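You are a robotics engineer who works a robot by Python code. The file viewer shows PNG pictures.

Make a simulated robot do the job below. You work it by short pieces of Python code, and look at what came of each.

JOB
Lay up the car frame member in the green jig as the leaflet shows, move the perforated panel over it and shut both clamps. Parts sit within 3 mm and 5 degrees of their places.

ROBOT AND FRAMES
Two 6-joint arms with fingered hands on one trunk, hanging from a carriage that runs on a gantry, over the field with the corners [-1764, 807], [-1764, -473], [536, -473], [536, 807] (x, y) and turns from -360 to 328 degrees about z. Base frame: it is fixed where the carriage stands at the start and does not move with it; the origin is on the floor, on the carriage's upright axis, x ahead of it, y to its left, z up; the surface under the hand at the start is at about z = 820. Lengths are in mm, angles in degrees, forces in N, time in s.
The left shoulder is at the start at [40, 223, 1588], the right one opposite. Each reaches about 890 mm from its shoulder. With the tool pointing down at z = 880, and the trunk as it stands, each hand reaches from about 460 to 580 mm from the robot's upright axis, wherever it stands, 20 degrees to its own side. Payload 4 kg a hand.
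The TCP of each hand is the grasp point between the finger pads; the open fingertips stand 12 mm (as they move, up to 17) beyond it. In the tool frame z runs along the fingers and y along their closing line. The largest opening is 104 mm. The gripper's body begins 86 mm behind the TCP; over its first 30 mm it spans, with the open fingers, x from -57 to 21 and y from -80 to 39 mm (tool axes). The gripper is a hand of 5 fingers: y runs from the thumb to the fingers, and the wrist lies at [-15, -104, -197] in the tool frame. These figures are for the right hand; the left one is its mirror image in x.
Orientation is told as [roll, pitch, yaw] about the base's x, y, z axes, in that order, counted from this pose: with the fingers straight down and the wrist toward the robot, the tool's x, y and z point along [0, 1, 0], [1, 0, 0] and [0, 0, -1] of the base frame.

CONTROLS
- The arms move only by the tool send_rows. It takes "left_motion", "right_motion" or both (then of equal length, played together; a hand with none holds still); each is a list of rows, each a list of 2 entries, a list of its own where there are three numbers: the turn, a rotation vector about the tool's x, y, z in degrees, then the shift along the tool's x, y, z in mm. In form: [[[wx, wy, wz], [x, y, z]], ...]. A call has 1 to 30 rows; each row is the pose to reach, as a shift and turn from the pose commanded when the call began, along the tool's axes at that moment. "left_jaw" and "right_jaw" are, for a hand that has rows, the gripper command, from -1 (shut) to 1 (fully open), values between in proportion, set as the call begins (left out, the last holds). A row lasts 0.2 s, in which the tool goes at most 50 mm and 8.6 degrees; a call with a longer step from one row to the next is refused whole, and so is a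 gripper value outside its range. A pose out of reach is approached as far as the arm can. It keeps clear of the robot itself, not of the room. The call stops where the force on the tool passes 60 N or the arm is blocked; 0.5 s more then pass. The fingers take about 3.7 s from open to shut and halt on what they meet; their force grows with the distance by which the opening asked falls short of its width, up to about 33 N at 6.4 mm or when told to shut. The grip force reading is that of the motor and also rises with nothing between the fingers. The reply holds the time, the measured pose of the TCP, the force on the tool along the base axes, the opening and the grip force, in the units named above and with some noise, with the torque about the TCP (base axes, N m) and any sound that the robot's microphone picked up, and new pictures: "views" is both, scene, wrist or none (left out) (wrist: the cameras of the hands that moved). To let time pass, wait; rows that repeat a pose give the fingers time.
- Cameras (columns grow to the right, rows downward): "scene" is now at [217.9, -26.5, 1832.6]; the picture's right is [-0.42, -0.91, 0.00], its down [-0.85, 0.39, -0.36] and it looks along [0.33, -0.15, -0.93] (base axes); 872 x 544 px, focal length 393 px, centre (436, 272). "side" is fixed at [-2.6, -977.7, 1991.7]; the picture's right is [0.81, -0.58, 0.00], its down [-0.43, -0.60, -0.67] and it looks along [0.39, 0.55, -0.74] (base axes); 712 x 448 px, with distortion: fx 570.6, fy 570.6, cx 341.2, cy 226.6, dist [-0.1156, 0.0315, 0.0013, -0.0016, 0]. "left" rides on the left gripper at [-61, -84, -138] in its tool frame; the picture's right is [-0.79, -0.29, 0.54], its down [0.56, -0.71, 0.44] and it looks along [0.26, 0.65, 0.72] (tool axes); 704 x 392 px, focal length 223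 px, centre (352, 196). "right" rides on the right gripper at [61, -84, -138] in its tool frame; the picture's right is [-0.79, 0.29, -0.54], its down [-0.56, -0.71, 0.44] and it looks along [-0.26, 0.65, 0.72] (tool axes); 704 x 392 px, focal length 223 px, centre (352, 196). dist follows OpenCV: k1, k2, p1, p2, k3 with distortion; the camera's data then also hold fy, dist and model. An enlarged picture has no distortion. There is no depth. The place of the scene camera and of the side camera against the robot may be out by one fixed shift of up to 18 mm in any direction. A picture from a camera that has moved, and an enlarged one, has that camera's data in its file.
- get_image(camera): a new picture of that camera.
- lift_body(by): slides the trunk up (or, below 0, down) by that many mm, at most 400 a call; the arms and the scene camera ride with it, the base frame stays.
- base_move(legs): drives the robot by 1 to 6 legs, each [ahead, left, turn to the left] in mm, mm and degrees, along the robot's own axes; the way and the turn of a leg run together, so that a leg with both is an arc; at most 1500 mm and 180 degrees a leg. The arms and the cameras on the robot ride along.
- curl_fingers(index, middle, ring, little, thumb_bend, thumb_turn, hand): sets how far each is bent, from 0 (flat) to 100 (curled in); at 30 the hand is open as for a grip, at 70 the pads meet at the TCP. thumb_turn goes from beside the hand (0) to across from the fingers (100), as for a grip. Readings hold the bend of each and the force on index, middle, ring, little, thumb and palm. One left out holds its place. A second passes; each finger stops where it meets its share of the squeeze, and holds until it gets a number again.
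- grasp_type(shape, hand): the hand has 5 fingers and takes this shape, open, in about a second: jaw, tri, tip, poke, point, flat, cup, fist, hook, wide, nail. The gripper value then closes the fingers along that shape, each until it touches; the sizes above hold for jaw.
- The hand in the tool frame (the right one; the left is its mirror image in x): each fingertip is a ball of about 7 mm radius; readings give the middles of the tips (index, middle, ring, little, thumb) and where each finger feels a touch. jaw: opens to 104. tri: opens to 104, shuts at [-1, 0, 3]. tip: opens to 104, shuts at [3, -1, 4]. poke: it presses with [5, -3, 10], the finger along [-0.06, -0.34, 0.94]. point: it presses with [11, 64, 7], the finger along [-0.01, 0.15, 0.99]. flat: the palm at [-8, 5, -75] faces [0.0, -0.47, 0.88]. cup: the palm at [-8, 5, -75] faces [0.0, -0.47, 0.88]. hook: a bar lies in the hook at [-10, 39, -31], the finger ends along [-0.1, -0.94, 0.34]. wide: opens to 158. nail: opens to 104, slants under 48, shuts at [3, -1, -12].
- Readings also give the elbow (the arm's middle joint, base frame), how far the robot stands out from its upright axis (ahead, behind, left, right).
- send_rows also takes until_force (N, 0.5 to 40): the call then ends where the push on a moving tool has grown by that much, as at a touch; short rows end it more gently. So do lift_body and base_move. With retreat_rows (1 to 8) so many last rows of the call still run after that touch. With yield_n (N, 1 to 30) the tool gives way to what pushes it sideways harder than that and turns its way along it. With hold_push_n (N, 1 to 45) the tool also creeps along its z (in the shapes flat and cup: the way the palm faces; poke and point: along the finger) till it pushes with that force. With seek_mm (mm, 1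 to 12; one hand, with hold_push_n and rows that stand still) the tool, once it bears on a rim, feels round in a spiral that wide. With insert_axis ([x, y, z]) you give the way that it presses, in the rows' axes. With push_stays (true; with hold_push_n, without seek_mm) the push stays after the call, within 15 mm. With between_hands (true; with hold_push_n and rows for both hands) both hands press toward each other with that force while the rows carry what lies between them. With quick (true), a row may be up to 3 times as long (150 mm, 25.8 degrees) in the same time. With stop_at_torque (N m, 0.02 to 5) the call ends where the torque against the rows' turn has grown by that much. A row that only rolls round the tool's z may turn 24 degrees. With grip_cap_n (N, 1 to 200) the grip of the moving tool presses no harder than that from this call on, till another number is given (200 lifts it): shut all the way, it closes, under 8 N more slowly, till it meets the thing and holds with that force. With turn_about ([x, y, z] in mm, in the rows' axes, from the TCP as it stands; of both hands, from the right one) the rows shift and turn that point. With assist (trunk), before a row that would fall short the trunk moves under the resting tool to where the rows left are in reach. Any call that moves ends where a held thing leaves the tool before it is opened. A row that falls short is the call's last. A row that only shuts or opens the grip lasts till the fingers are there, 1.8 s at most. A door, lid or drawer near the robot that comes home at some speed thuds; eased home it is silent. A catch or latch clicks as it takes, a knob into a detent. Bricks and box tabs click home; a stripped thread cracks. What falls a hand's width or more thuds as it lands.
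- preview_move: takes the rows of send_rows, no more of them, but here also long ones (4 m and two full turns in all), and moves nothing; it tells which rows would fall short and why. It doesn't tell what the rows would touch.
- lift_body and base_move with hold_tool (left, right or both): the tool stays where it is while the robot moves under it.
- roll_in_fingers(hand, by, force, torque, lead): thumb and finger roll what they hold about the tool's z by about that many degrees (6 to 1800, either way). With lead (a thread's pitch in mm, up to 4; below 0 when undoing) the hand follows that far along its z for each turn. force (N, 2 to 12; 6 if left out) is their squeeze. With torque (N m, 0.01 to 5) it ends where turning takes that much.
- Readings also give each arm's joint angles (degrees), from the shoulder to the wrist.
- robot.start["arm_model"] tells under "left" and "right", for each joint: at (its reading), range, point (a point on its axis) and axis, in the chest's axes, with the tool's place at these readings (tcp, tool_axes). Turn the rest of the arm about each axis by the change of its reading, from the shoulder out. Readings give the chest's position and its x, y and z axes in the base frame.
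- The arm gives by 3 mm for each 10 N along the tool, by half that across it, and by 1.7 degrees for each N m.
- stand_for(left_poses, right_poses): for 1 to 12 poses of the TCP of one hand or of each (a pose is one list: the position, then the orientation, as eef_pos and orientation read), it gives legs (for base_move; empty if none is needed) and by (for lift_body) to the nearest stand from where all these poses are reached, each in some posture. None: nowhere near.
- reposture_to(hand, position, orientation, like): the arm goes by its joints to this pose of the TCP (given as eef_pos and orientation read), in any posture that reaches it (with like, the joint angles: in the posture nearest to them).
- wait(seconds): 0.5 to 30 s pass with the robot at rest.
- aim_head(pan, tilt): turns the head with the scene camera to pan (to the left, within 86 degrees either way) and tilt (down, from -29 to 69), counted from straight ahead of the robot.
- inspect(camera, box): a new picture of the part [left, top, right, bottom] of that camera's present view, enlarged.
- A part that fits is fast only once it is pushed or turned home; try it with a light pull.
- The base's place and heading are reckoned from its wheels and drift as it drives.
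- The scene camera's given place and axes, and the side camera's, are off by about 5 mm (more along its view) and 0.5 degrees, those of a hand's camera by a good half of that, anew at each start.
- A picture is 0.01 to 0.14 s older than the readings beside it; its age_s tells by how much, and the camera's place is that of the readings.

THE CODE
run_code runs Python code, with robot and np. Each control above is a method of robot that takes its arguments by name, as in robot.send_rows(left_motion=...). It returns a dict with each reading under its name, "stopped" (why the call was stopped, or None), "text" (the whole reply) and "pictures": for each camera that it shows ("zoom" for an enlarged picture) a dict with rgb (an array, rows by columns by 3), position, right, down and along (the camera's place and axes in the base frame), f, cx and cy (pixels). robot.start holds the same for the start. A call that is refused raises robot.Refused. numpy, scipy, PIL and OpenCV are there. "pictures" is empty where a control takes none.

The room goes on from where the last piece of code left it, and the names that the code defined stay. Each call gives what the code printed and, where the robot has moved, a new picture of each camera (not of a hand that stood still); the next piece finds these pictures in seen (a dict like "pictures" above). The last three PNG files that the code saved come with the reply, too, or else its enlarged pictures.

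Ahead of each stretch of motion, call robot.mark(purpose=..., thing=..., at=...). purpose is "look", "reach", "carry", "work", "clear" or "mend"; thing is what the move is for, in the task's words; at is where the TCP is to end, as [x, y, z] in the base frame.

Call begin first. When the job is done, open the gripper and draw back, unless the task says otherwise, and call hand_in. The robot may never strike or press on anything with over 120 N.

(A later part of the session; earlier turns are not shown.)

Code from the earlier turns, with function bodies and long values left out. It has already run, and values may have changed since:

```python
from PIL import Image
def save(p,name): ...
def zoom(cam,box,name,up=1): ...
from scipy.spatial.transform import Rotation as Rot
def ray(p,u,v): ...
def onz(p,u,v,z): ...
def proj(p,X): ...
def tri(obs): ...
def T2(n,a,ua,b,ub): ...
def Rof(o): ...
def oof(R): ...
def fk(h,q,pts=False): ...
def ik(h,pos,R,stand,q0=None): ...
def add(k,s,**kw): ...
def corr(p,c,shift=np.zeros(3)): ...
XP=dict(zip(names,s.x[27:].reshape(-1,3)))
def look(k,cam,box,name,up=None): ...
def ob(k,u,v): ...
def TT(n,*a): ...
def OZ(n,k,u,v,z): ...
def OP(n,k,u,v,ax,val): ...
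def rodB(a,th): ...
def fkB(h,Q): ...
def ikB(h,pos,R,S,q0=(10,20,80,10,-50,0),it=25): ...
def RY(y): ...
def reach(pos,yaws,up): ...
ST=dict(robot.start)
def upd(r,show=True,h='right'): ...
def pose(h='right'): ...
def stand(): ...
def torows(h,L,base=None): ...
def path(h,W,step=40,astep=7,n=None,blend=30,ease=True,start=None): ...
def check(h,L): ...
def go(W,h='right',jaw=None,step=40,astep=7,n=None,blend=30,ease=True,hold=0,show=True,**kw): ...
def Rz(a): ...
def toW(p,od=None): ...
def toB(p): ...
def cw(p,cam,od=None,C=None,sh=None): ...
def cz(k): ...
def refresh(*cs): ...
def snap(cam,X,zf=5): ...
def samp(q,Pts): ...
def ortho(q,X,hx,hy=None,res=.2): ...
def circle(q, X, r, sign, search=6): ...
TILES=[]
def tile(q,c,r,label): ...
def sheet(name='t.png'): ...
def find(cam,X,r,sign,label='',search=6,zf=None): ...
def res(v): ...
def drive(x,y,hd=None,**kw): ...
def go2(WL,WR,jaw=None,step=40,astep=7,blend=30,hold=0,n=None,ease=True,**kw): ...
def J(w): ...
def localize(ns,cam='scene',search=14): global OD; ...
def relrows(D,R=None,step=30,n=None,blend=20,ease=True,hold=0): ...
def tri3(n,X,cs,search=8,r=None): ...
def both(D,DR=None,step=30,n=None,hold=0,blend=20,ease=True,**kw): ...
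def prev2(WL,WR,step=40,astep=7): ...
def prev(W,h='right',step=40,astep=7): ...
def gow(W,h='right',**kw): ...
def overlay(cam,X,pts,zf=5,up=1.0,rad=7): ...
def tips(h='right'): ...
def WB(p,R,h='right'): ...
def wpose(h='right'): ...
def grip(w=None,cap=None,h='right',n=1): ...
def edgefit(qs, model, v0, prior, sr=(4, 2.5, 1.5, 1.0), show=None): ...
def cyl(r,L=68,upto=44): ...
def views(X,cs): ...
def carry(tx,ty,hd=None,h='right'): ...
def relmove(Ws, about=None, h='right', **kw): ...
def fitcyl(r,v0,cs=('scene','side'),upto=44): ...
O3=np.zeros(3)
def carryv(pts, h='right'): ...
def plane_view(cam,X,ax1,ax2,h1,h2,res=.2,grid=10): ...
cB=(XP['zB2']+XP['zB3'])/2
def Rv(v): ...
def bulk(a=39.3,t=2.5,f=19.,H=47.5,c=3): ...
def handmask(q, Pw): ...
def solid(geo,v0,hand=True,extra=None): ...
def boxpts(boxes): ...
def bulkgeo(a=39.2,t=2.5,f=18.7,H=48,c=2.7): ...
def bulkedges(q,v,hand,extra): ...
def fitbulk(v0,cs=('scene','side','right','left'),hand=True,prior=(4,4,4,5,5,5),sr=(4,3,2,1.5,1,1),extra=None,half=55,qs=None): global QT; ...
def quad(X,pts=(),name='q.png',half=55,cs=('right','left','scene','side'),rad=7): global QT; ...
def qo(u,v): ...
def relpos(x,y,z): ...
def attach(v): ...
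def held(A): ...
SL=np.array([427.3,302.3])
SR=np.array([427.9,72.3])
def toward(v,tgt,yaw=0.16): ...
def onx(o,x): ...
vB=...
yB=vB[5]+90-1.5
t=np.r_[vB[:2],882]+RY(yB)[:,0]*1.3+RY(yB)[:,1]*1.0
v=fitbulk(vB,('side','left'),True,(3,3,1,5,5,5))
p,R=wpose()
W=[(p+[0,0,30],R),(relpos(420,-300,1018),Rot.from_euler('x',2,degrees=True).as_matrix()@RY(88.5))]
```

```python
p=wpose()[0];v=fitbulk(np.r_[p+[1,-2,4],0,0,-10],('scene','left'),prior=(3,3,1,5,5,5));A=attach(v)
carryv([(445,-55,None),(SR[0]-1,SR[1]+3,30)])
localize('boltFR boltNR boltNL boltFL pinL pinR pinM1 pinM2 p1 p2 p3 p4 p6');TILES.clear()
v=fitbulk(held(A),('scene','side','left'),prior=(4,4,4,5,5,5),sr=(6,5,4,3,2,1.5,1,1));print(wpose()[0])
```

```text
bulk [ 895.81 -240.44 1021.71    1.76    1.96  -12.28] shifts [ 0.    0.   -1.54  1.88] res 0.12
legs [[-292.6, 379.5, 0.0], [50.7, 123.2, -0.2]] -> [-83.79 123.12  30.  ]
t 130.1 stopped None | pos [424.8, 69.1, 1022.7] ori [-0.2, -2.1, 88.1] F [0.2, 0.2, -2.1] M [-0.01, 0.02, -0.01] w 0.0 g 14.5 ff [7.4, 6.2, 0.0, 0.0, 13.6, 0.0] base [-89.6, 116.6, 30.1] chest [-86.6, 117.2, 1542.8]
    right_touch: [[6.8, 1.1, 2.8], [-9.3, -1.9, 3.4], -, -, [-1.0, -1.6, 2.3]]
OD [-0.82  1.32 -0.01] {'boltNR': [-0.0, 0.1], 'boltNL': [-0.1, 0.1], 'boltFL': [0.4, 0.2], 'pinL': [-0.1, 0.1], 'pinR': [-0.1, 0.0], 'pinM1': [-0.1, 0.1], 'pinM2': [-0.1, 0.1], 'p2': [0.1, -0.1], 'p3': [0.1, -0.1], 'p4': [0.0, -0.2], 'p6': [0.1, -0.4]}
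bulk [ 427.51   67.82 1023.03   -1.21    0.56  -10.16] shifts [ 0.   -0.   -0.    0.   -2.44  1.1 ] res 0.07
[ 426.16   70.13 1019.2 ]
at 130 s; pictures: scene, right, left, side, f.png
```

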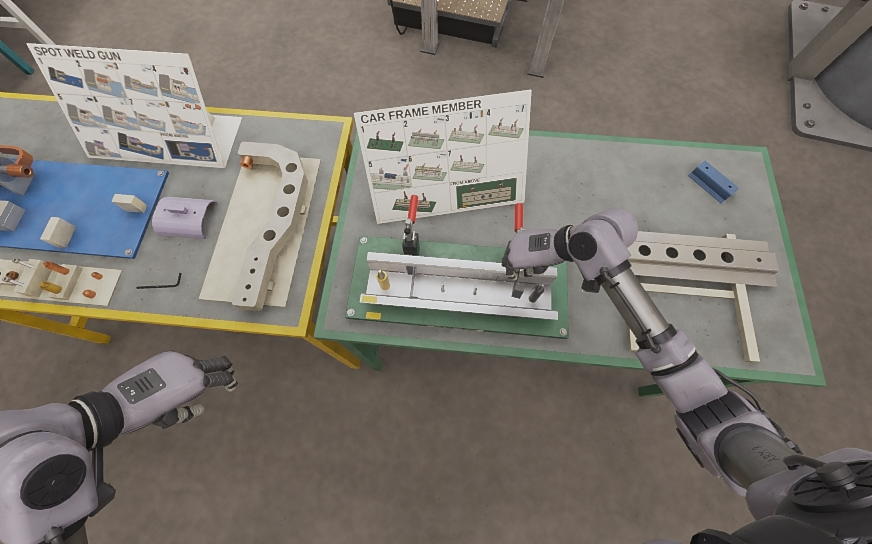

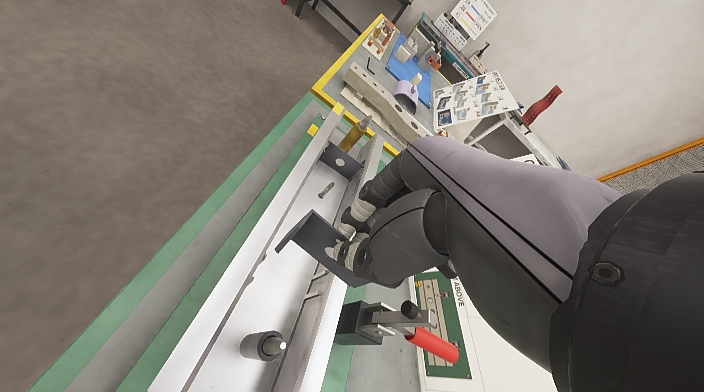

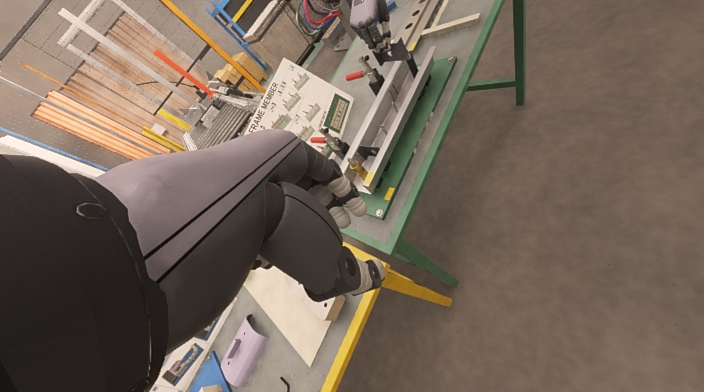

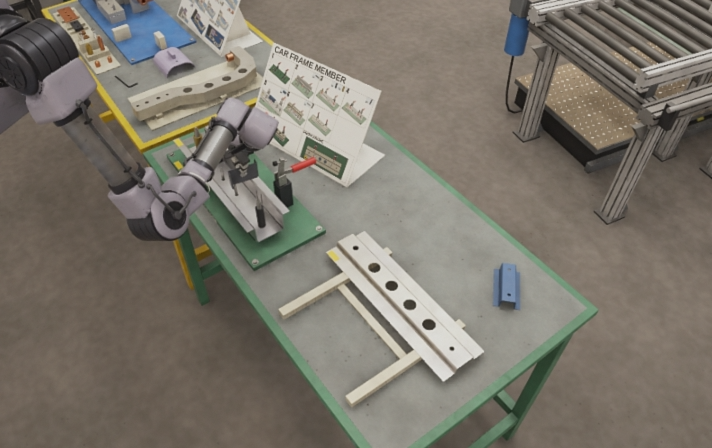

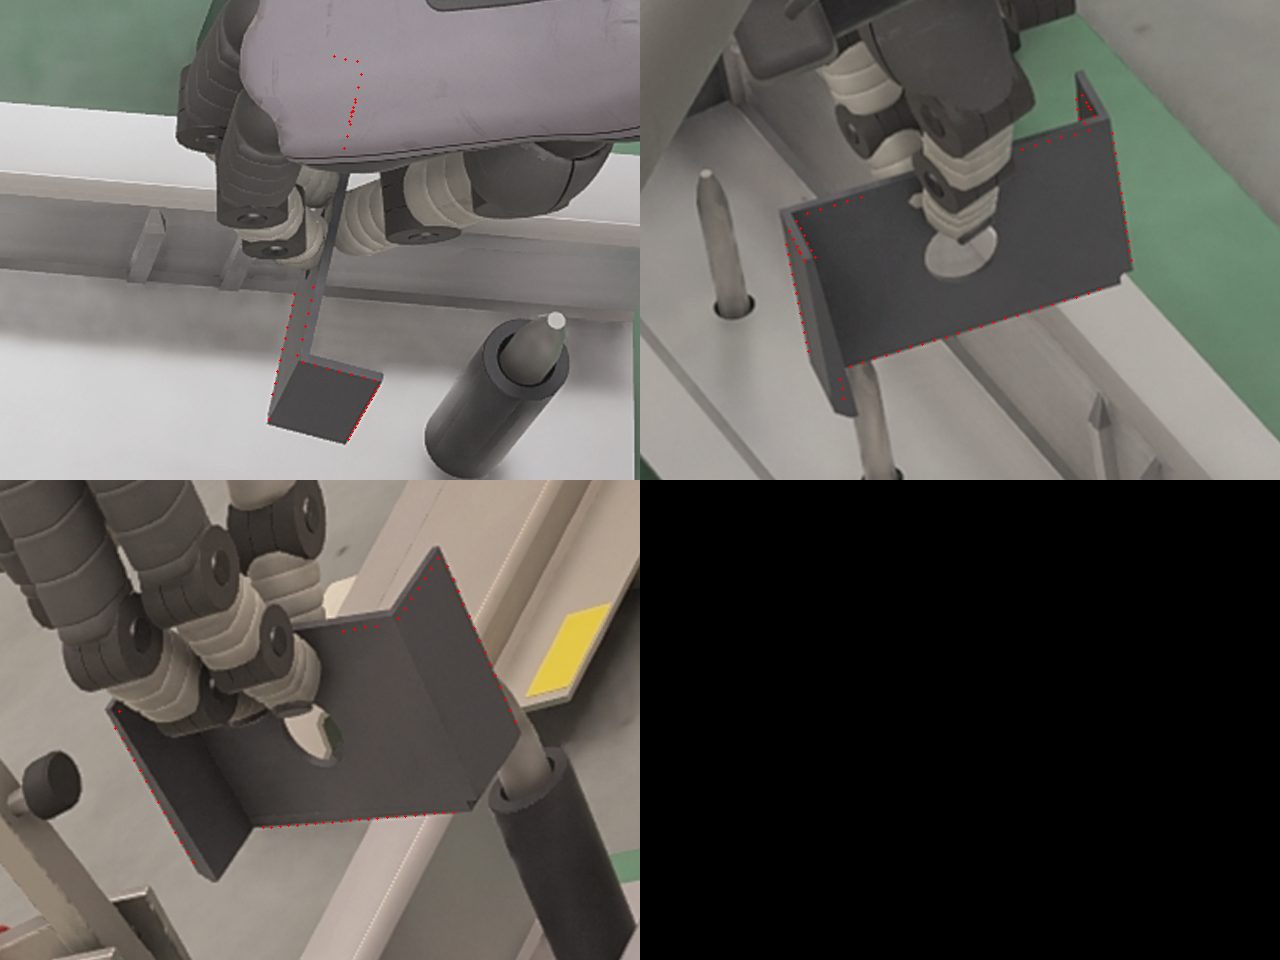

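```python
d,w=toward(v,np.r_[SR[0],SR[1]-.4,966]);print(d,w)
relmove([(d,w)],about=v[:3],step=20)
refresh();v=fitbulk(np.r_[SR,966,0,0,0.16],('scene','side','left'));print(wpose()[0])
```

```text
[  0.39   4.08 -57.03] [ 1.25 -0.45 10.32]
t 131.6 stopped None | pos [425.5, 73.6, 965.9] ori [-0.6, -3.6, 98.5] F [0.1, 0.0, -0.7] M [-0.02, 0.02, 0.0] w 0.0 g 15.0 ff [7.4, 6.2, 0.1, 0.0, 13.5, 0.0] base [-89.6, 117.0, 30.1] chest [-86.6, 117.7, 1542.8]
    right_touch: [[7.6, 0.6, 3.0], [-9.3, -1.5, 2.5], -, -, [-0.3, -2.7, 1.8]]
    right joints allow a turn about the tool's z of: [230.0, -80.0]
bulk [427.82  72.62 966.72  -0.45   0.2    0.2 ] shifts [ 0.    0.   -0.   -0.    0.17  0.96] res 0.05
[426.86  74.62 962.4 ]
at 132 s; pictures: scene, right, side, f.png
```

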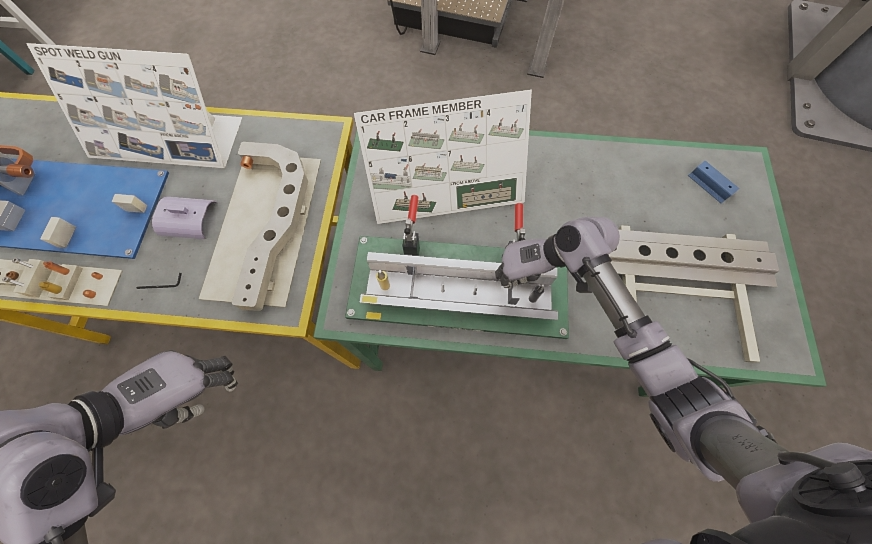

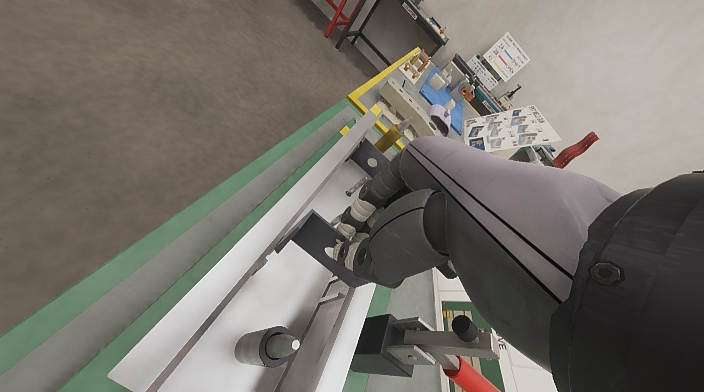

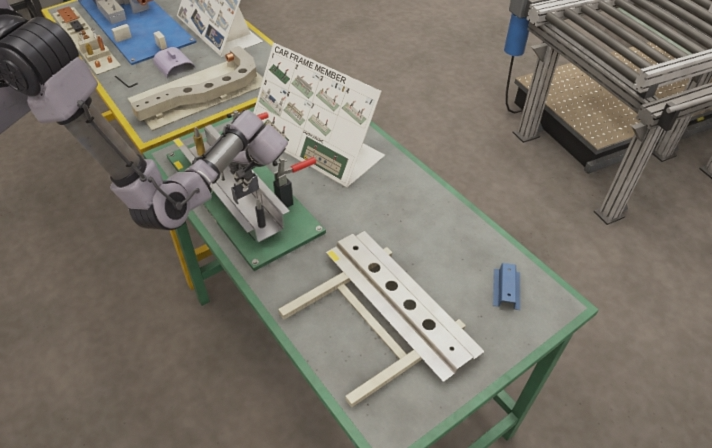

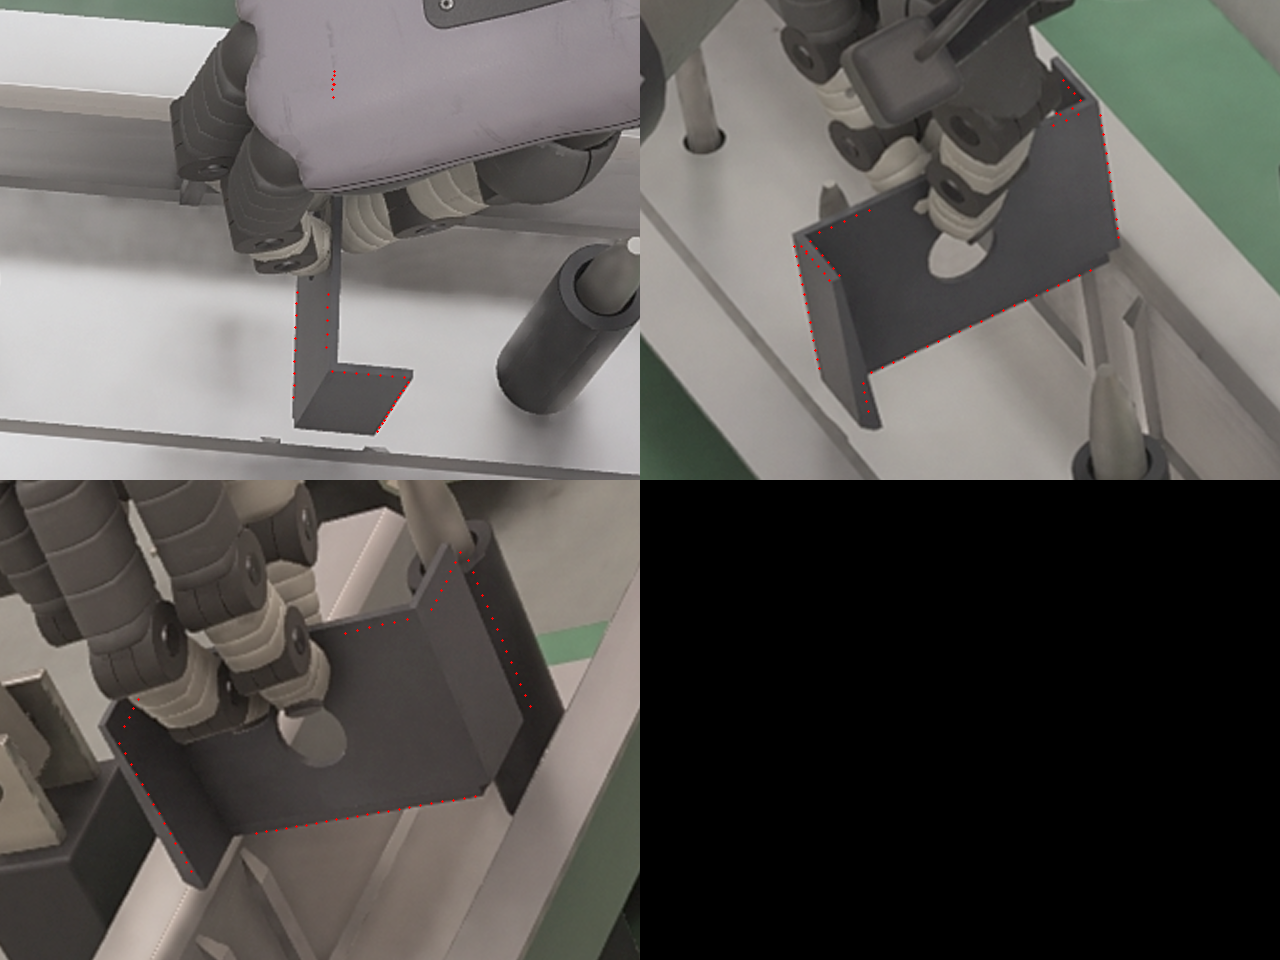

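```python
r1,r2=onx(qo(270,437),390.9),onx(qo(375,447),390.9);print(r1,r2,(r1[1]+r2[1])/2+8.2)
d=np.array([0.1,-0.3,0])
relmove([(d+[0,0,-5],O3),(d+[0,0,905.5-v[2]],O3)],step=4,blend=1,until_force=5)
refresh();quad(np.r_[SR,895],half=60);print(wpose()[0])
```

```text
[390.9   76.4  903.97] [390.9   51.13 903.74] 71.96277242477163
t 135.7 stopped stopped in row 17 (right hand): the force on the tool changed by as much as was asked; the commanded pose now lies on the row's line, as far along as the tool got | pos [424.4, 72.3, 907.8] ori [-0.6, -3.5, 98.5] F [-0.5, 0.0, 0.6] M [0.0, 0.03, -0.02] w 0.1 g 14.9 ff [7.7, 6.6, 0.1, 0.0, 14.3, 0.0] base [-89.6, 117.0, 30.1] chest [-86.6, 117.6, 1542.8]
    right_touch: [[7.1, 0.6, 2.9], [-9.3, -2.3, 2.6], -, -, [-0.9, -1.6, 2.0]]
    right joints allow a turn about the tool's z of: [240.0, -100.0]
    stopped in row 17 (right hand): the force on the tool changed by as much as was asked; the commanded pose now lies on the row's line, as far along as the tool got
[425.76  73.33 904.3 ]
at 136 s; pictures: scene, right, side, q.png
```

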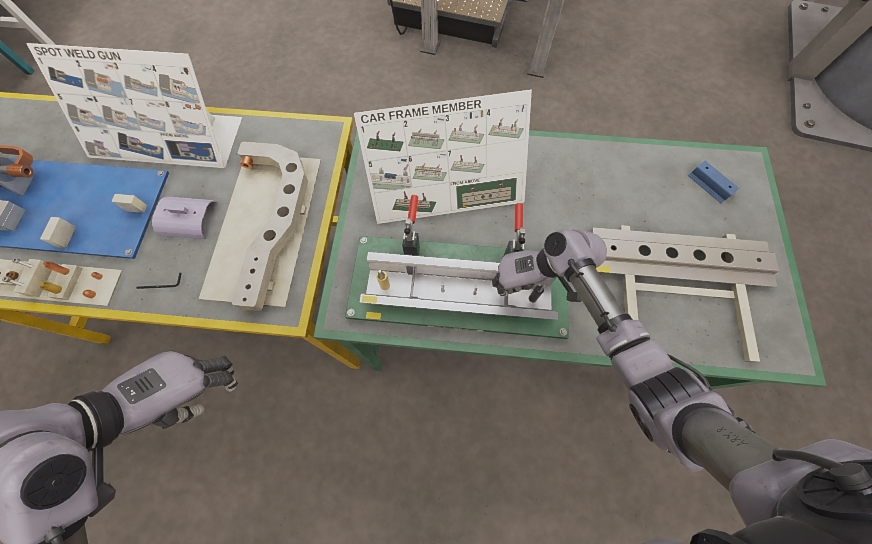

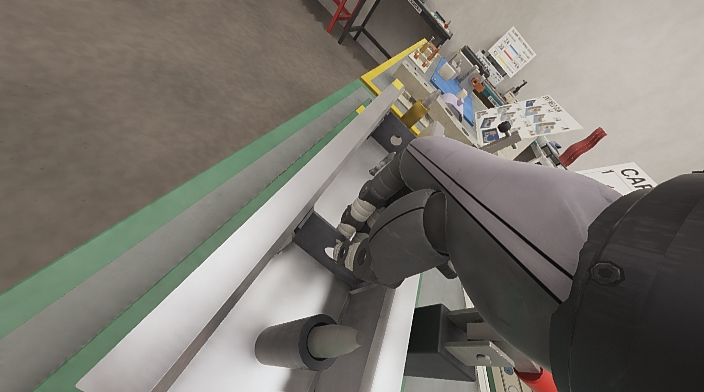

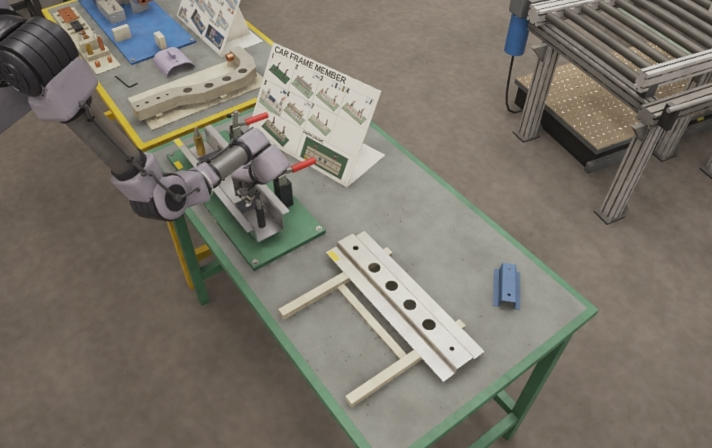

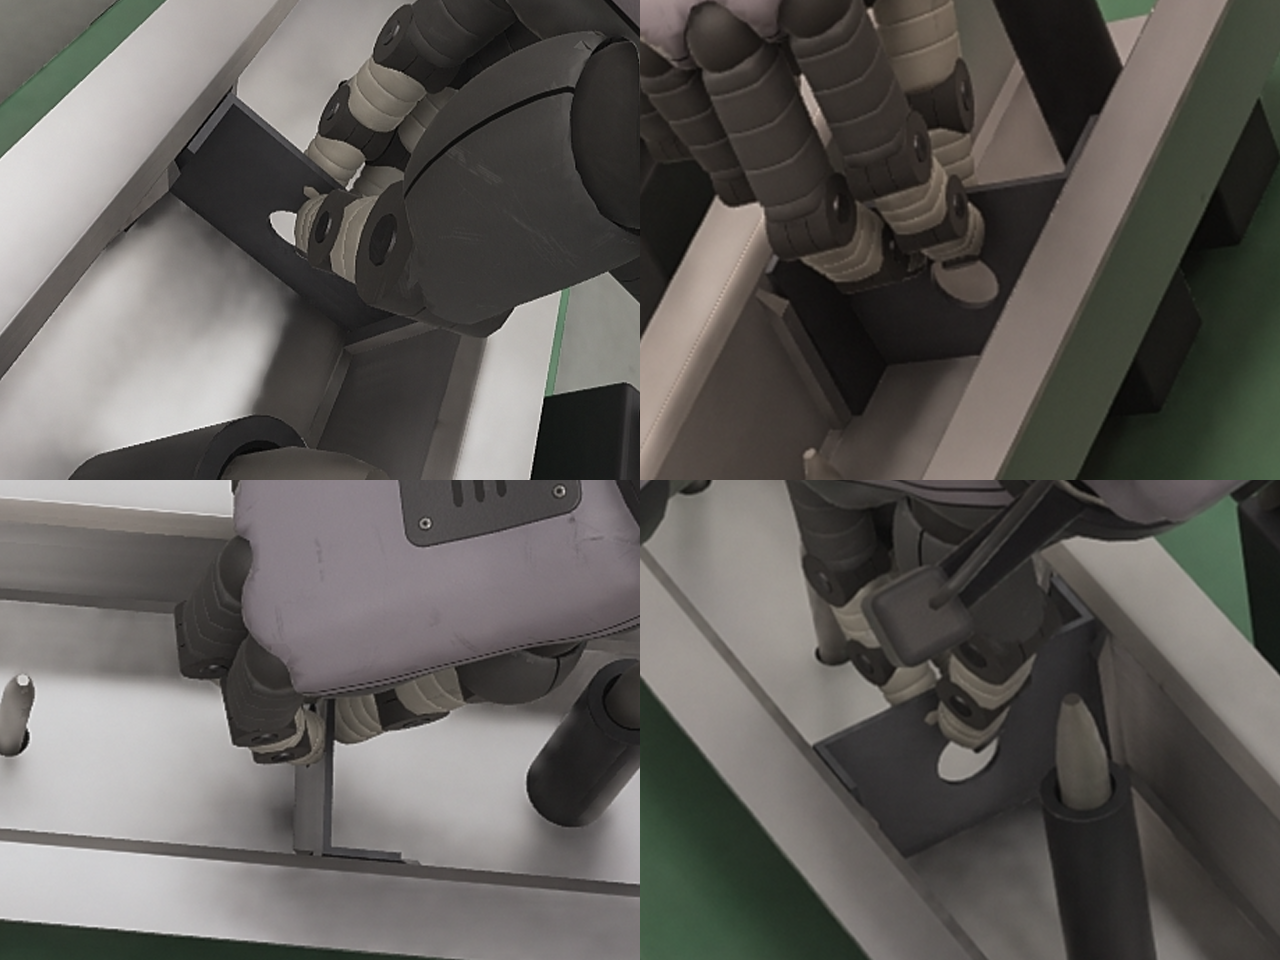

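```python
robot.mark(purpose='clear',thing='second bulkhead',at=[465,0,1045])
grip(19)
p,R=wpose();W=[(p+[0,0,75],R),(relpos(420,-370,1040),RY(55))]
if prev(W,astep=8):
    gow(W,step=35,astep=8,blend=15)
    refresh();quad(np.r_[SR,890],name='a.png',half=60)
    cb=(XP['b1']+XP['b2'])/2
    robot.mark(purpose='reach',thing='blue bracket',at=[830,-531,840])
    carryv([(cb[0]-12,cb[1]-11,30)])
    upd(robot.grasp_type(shape='wide',hand='right'))
    upd(robot.curl_fingers(ring=100,little=100,thumb_bend=18,hand='right'));print(ST['right_fingertips'],ST['right_bend'])
    localize('boltFR boltNR boltFL pinL pinR pinM1 pinM2 p1 p2 p3 p4 p6');TILES.clear()
    for n in('b1','b2'): tri3(n,XP[n],['scene','side'])
    TILES.clear();p,R=wpose();quad(p+[0,0,30],tips(),half=90)
```

```text
t 137.4 stopped None | pos [425.8, 71.3, 906.4] ori [-0.6, -3.5, 98.5] F [-0.3, -0.5, -0.2] M [0.03, 0.01, 0.01] w 16.7 g 0.1 ff [0.0, 0.0, 0.0, 0.0, 0.1, 0.0] base [-89.6, 117.0, 30.1] chest [-86.6, 117.6, 1542.8]
    right joints allow a turn about the tool's z of: [240.0, -100.0]
[[6.7, 15.8, 3.8], [-10.6, 16.0, 4.1], [-25.4, -6.5, -56.1], [-42.4, -8.8, -62.0], [-0.3, -15.7, 2.9]] [427.16  72.32 902.9 ]
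every row is in reach
t 139.7 stopped None | pos [455.4, 8.3, 1044.4] ori [-0.2, -0.1, 54.8] F [0.2, -0.4, 0.5] M [0.0, 0.0, -0.01] w 16.7 g 0.0 ff [0.1, 0.1, 0.0, 0.0, 0.0, 0.0] base [-89.6, 117.0, 30.1] chest [-86.6, 117.6, 1542.8]
    right joints allow a turn about the tool's z of: [150.0, -90.0]
legs [[55.8, -654.9, -0.1]] -> [ 286.71 -421.87   30.01]
t 143.4 stopped None | pos [828.5, -533.9, 1044.8] ori [-0.4, -0.1, 54.5] F [0.0, -0.2, 0.2] M [-0.01, 0.0, 0.01] w 16.7 g 0.1 ff [0.1, 0.0, 0.1, 0.0, 0.1, 0.1] base [286.8, -422.5, 29.4] chest [287.9, -421.7, 1543.1]
t 144.3 stopped None | pos [826.4, -533.9, 1044.3] ori [-0.4, -0.1, 54.5] F [-0.6, 1.1, -1.0] M [-0.02, 0.0, 0.0] w 152.2 g 0.1 ff [0.0, 0.1, 0.1, 0.0, 0.0, 0.1] base [287.1, -422.8, 29.4] chest [288.3, -422.2, 1543.1]
t 145.6 stopped None | pos [826.3, -534.0, 1044.3] ori [-0.4, -0.1, 54.5] F [0.6, -0.4, 0.3] M [-0.01, 0.01, 0.04] w 141.2 g 0.1 ff [0.0, 0.1, 0.0, 0.1, 0.0, 0.0] base [287.1, -422.8, 29.4] chest [288.3, -422.2, 1543.1]
[[14.1, 84.8, -17.0], [-10.6, 86.6, -15.4], [-31.0, 52.7, -4.1], [-55.3, 54.1, -17.8], [1.7, -70.7, -2.5]] [12.0, 14.0, 35.0, 32.0, 6.0, 96.0]
OD [ 0.79  2.11 -0.  ] {'boltFR': [-0.0, -0.0], 'boltNR': [-0.0, 0.0], 'p1': [0.1, 0.0], 'p2': [-0.0, -0.0], 'p3': [-0.0, -0.0], 'p4': [-0.0, -0.0], 'p6': [0.0, -0.0]}
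b1 only [('scene', array([ 871.76, -491.77,  847.24]))]
b2 only [('scene', array([ 813.48, -546.55,  847.25]))]
at 146 s; pictures: scene, right, left, side, a.png, q.png
```

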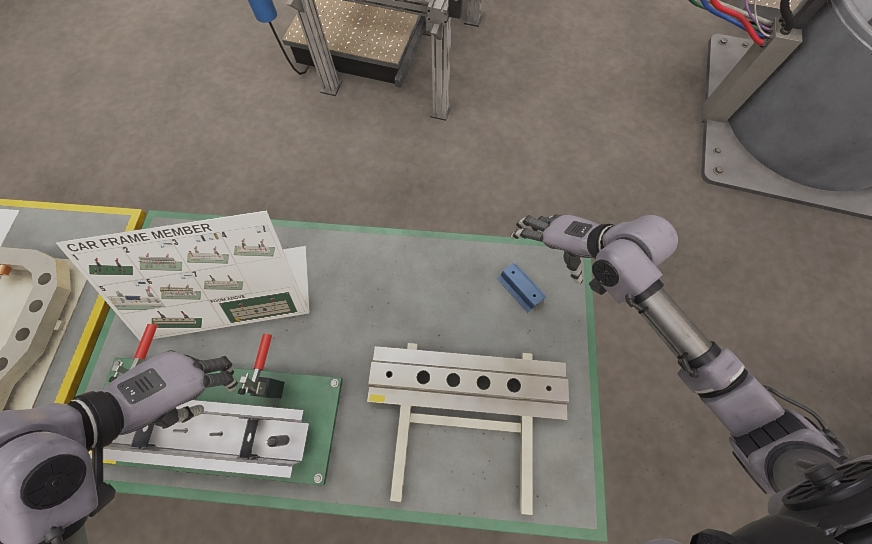

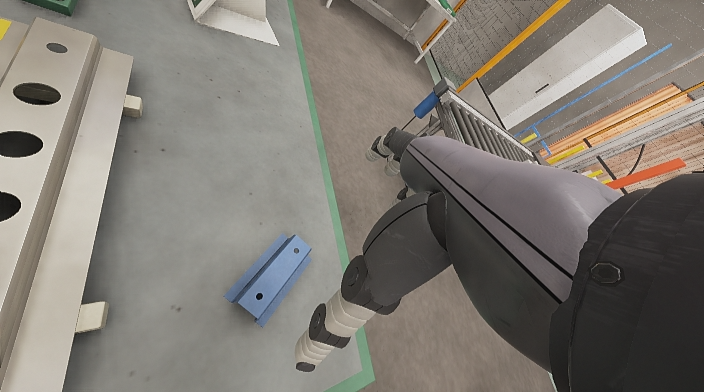

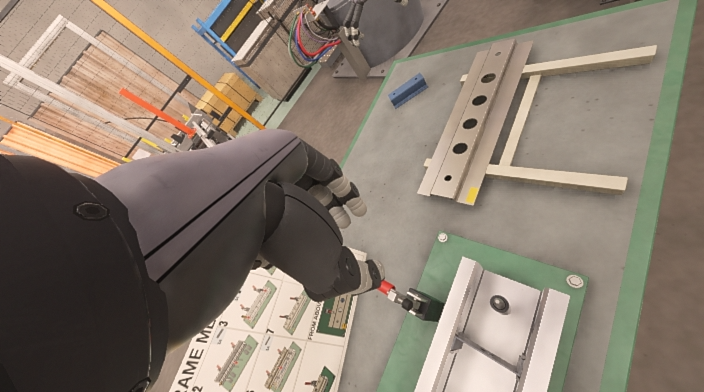

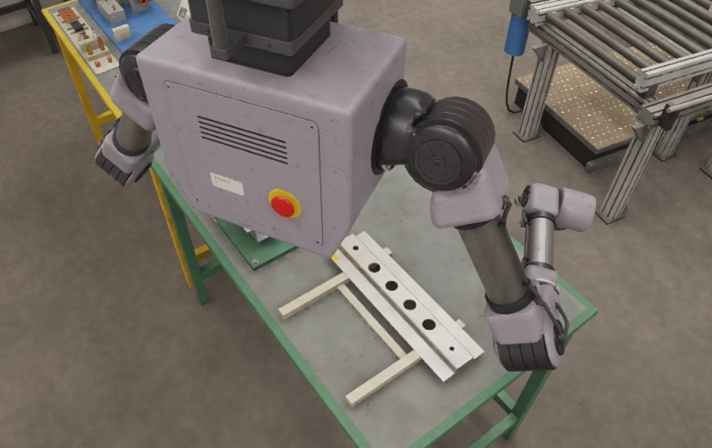

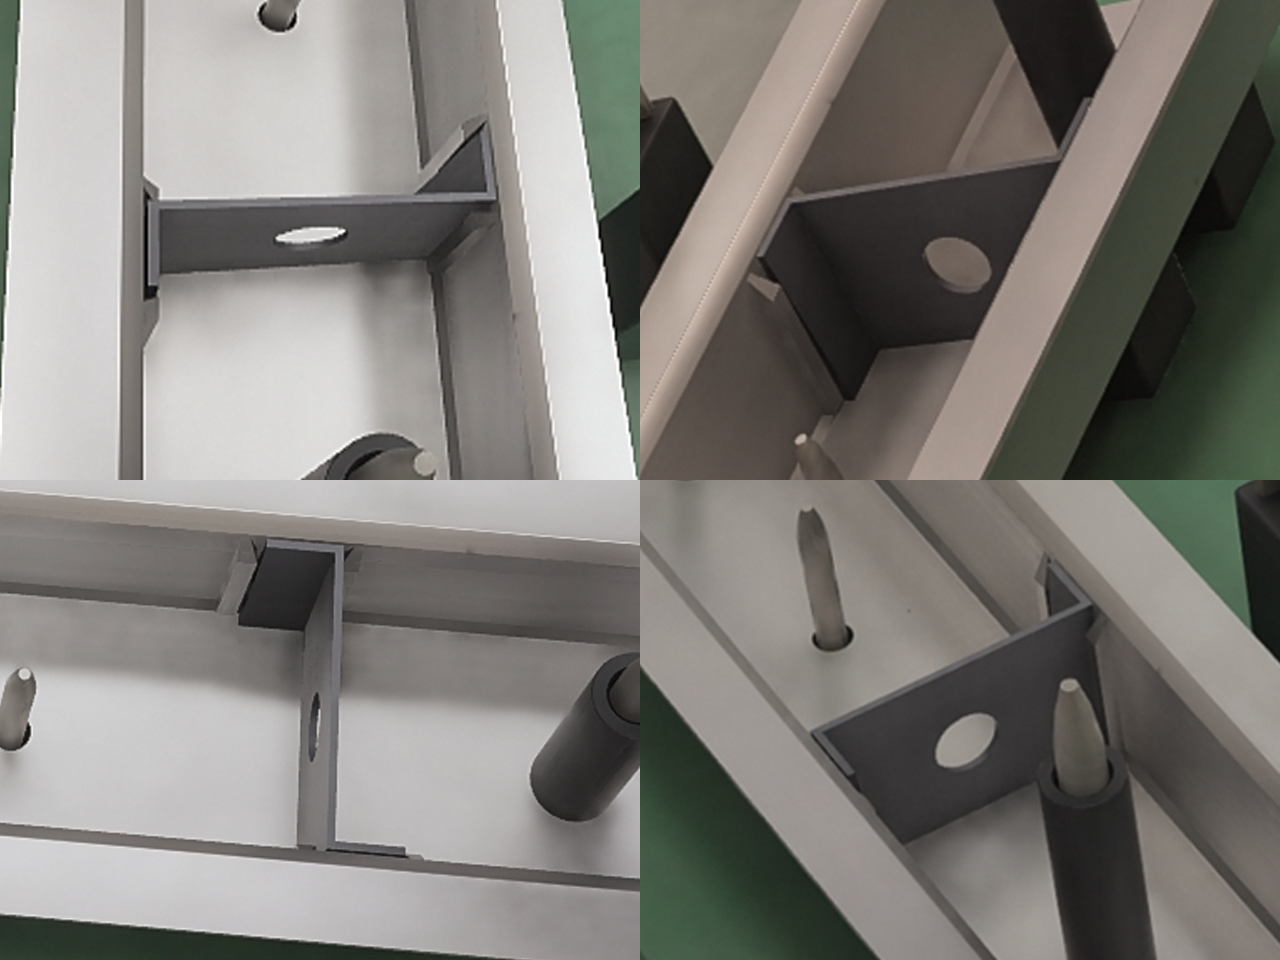

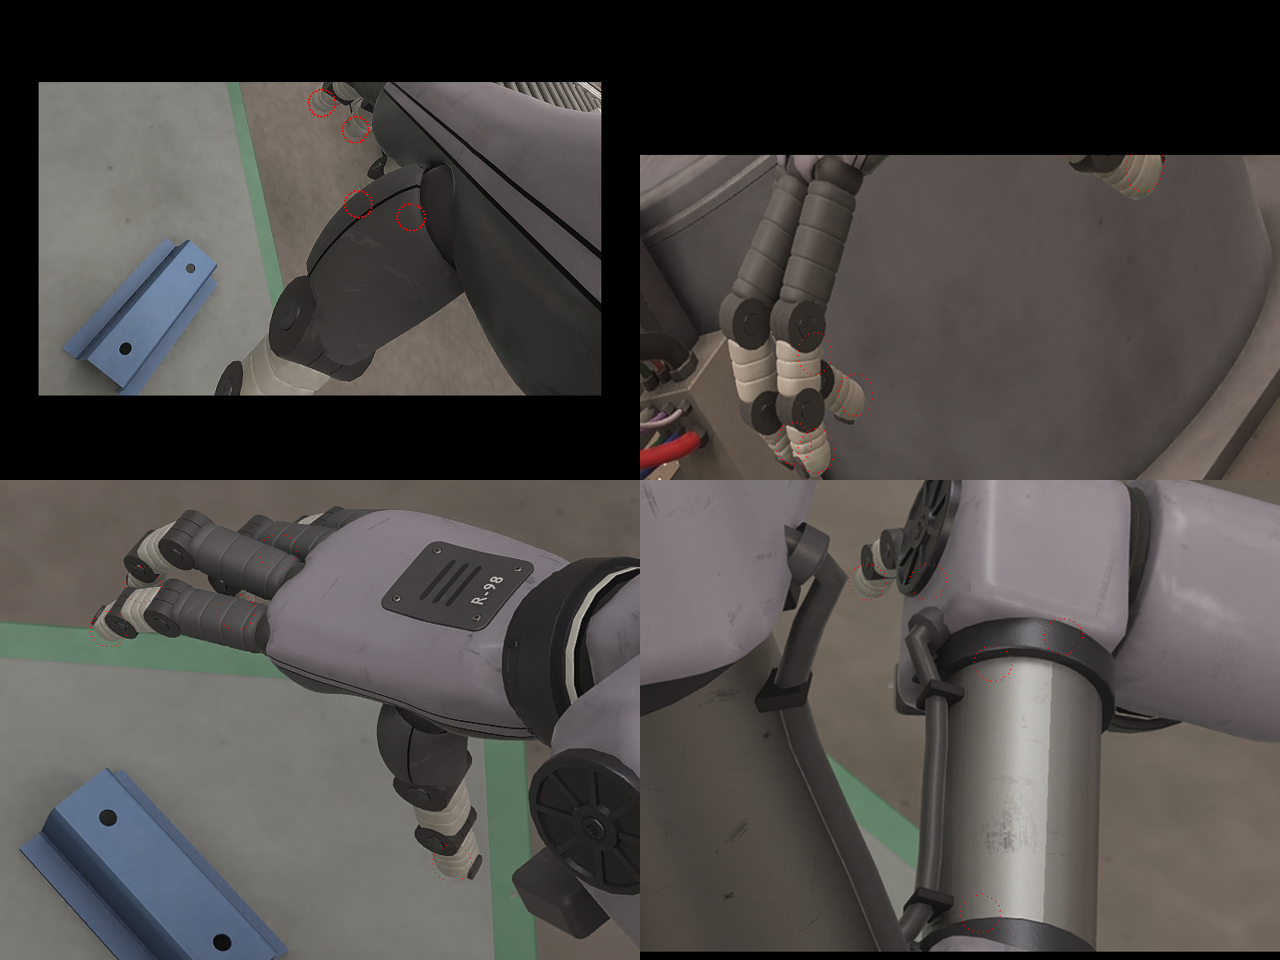

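```python
u=(XP['b1']-XP['b2']);u[2]=0;u/=np.linalg.norm(u);yb=np.degrees(np.arctan2(u[1],u[0]))
def RG(y): return Rof([-4,6,y])
print(RG(0))
ct=np.array([2,76.3,-19.5]);tG=np.r_[cb[:2],846.3]+60*u-RG(yb)@ct;print(yb,tG)
W=[(tG+3*u+[0,0,70],RG(yb)),(tG+3*u+[0,0,40],RG(yb))]
if prev(W+[(tG,RG(yb))]):
    gow(W,step=22,blend=15)
    print(ST['right_fingertips'],ST['right_bend'],wpose()[0]-tG)
    refresh()
    for n in('b1','b2'): tri3(n,XP[n],['scene','right'])
    TILES.clear();quad(cb+[0,0,15],tips(),half=70)
```

```text
[[-0.01  0.99 -0.1 ]
 [ 1.    0.   -0.07]
 [-0.07 -0.1  -0.99]]
43.19649096607077 [ 831.83 -533.87  835.07]
every row is in reach
t 148.1 stopped None | pos [831.2, -534.7, 878.4] ori [-4.2, 5.8, 43.2] F [-1.2, -0.7, -0.1] M [-0.02, -0.01, -0.01] w 140.6 g 0.1 ff [0.0, 0.0, 0.1, 0.0, 0.0, 0.0] base [287.1, -422.8, 29.4] chest [288.3, -422.1, 1543.1]
    right joints allow a turn about the tool's z of: [140.0, -80.0]
[[14.1, 84.8, -17.0], [-10.6, 86.6, -15.4], [-25.2, -4.9, -24.3], [-42.0, -6.6, -19.1], [2.5, -70.2, -1.9]] [12.0, 14.0, 80.0, 76.0, 21.0, 96.0] [ 2.32  0.95 39.83]
b1 only [('scene', array([ 871.75, -491.77,  847.24]))]
b2 [ 807.85 -542.73  862.92] [0.32 0.32] ['scene', 'right']
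at 148 s; pictures: scene, right, side, q.png
```

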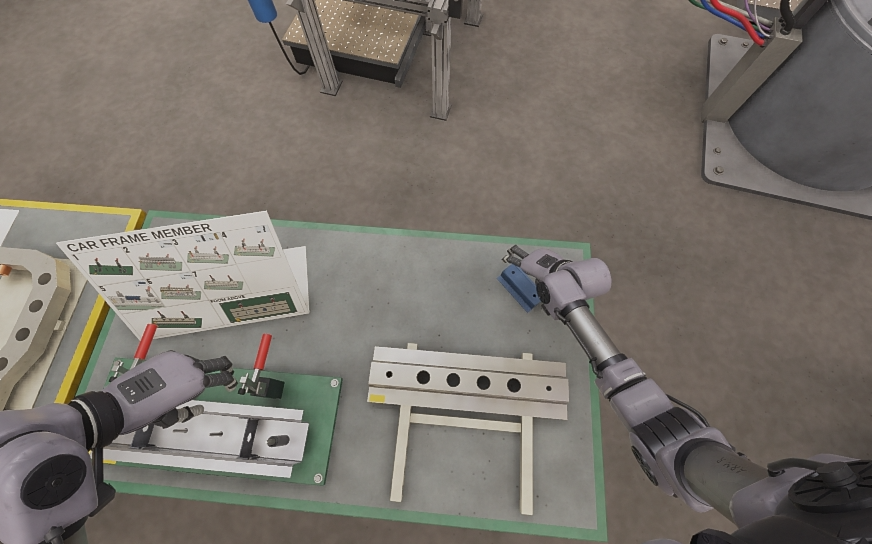

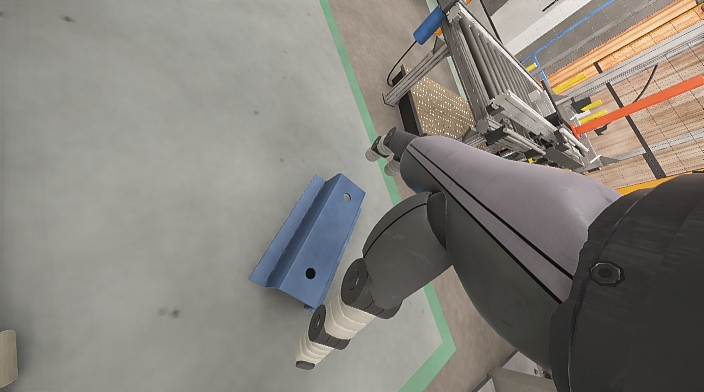

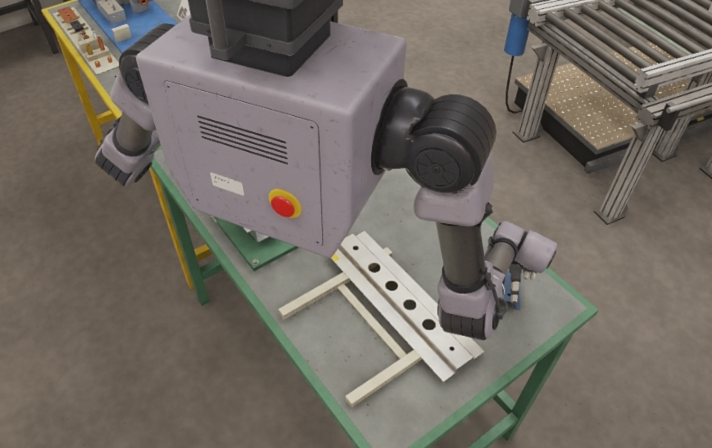

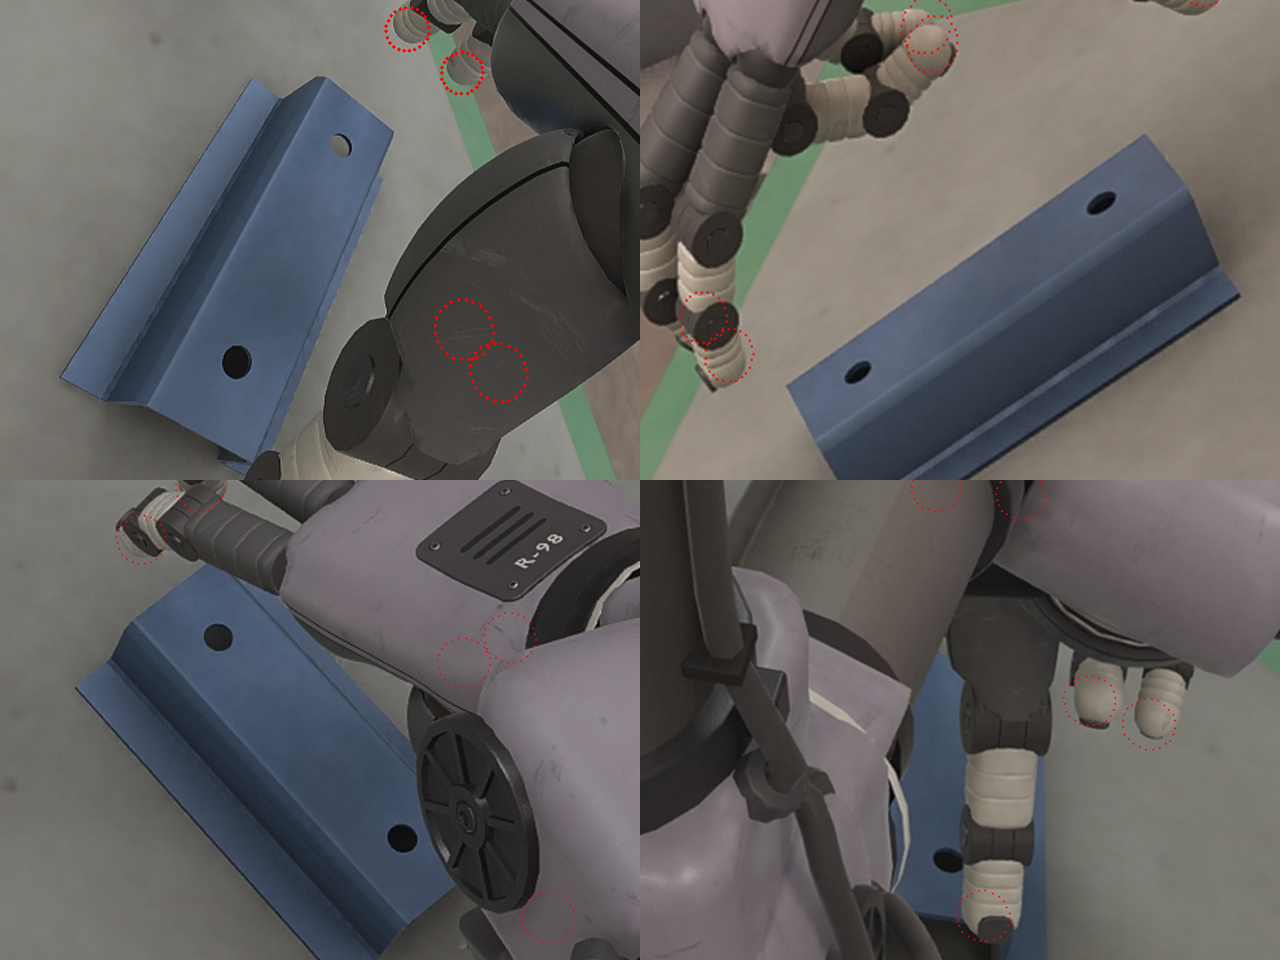

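```python
upd(robot.curl_fingers(ring=100,little=100,hand='right'));print(ST['right_fingertips'],ST['right_bend'])
if min(ST['right_bend'][2:4])>86:
    tG2=tG+RG(yb)[:,0]*0.8
    gow([(tG2+2.5*u+[0,0,8],RG(yb)),(tG2,RG(yb))],step=9,blend=3,until_force=4)
    print(ST['right_fingertips'],ST['right_bend'],wpose()[0]-tG)
    refresh();quad(cb+[0,0,10],tips(),half=70)
```

```text
t 149.4 stopped None | pos [831.9, -534.5, 878.4] ori [-4.2, 6.0, 43.1] F [-0.1, -0.5, -0.3] M [0.0, 0.02, 0.01] w 140.6 g 0.1 ff [0.0, 0.1, 0.0, 0.0, 0.0, 0.0] base [287.1, -422.8, 29.4] chest [288.3, -422.2, 1543.1]
[[14.1, 84.8, -17.0], [-10.6, 86.6, -15.4], [-25.6, -17.9, -48.6], [-38.8, -22.0, -38.1], [2.5, -70.2, -1.9]] [12.0, 14.0, 92.0, 86.0, 21.0, 96.0]
at 149 s; pictures: scene, side
```

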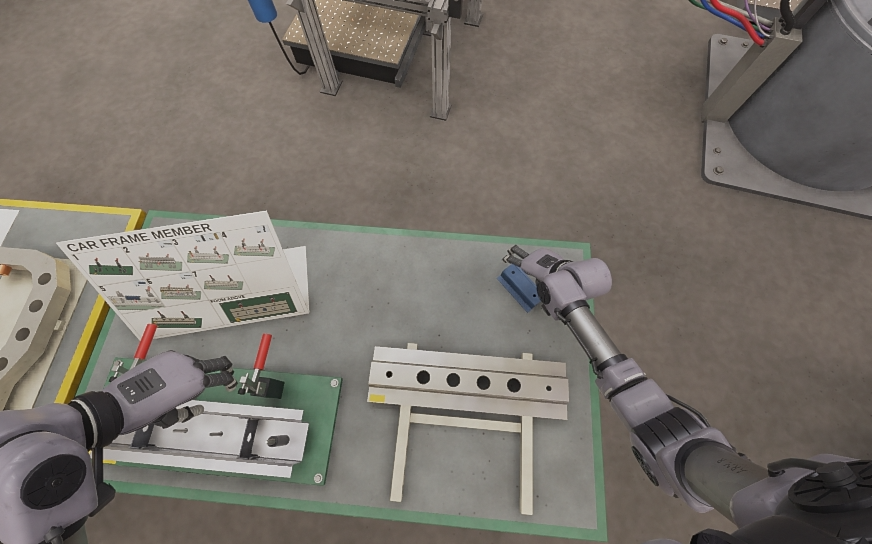

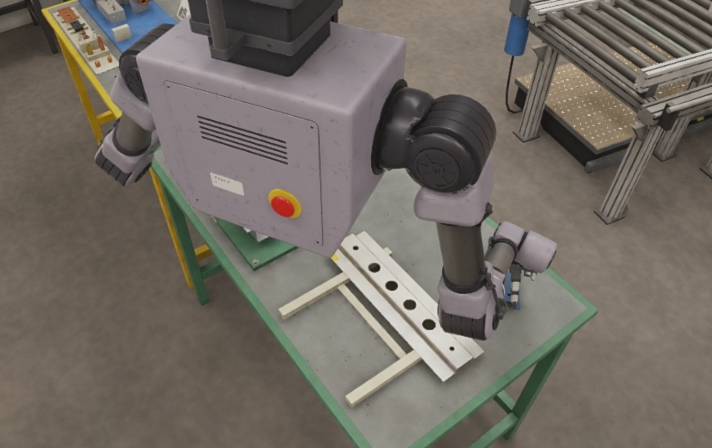

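```python
tG2=tG+RG(yb)[:,0]*0.8
gow([(tG2+2.5*u+[0,0,8],RG(yb)),(tG2,RG(yb))],step=9,blend=3,until_force=4)
print(ST['right_fingertips'],ST['right_bend'],wpose()[0]-tG)
refresh();quad(cb+[0,0,10],tips(),half=70)
for n in('b1','b2'): tri3(n,XP[n],['scene'])
TILES.clear();p,R=wpose();Image.fromarray(plane_view('left',np.r_[cb[:2],847.25]+R[:,0]*12,u,np.array([0,0,-1.]),95,70)).save('a.png')
```

```text
t 151.6 stopped None | pos [828.7, -535.3, 839.0] ori [-4.2, 6.0, 43.1] F [0.2, 0.6, -0.6] M [0.02, 0.01, 0.0] w 140.6 g 0.1 ff [0.0, 0.0, 0.1, 0.1, 0.1, 0.0] base [287.1, -422.8, 29.4] chest [288.3, -422.1, 1543.1]
    right joints allow a turn about the tool's z of: [110.0, -60.0]
[[14.1, 84.8, -17.0], [-10.6, 86.6, -15.4], [-26.0, -9.9, -62.6], [-39.9, -20.4, -51.6], [2.5, -70.2, -1.9]] [12.0, 14.0, 100.0, 92.0, 21.0, 96.0] [-0.18  0.35  0.43]
b1 only []
b2 only []
at 152 s; pictures: scene, right, side, q.png, a.png
```

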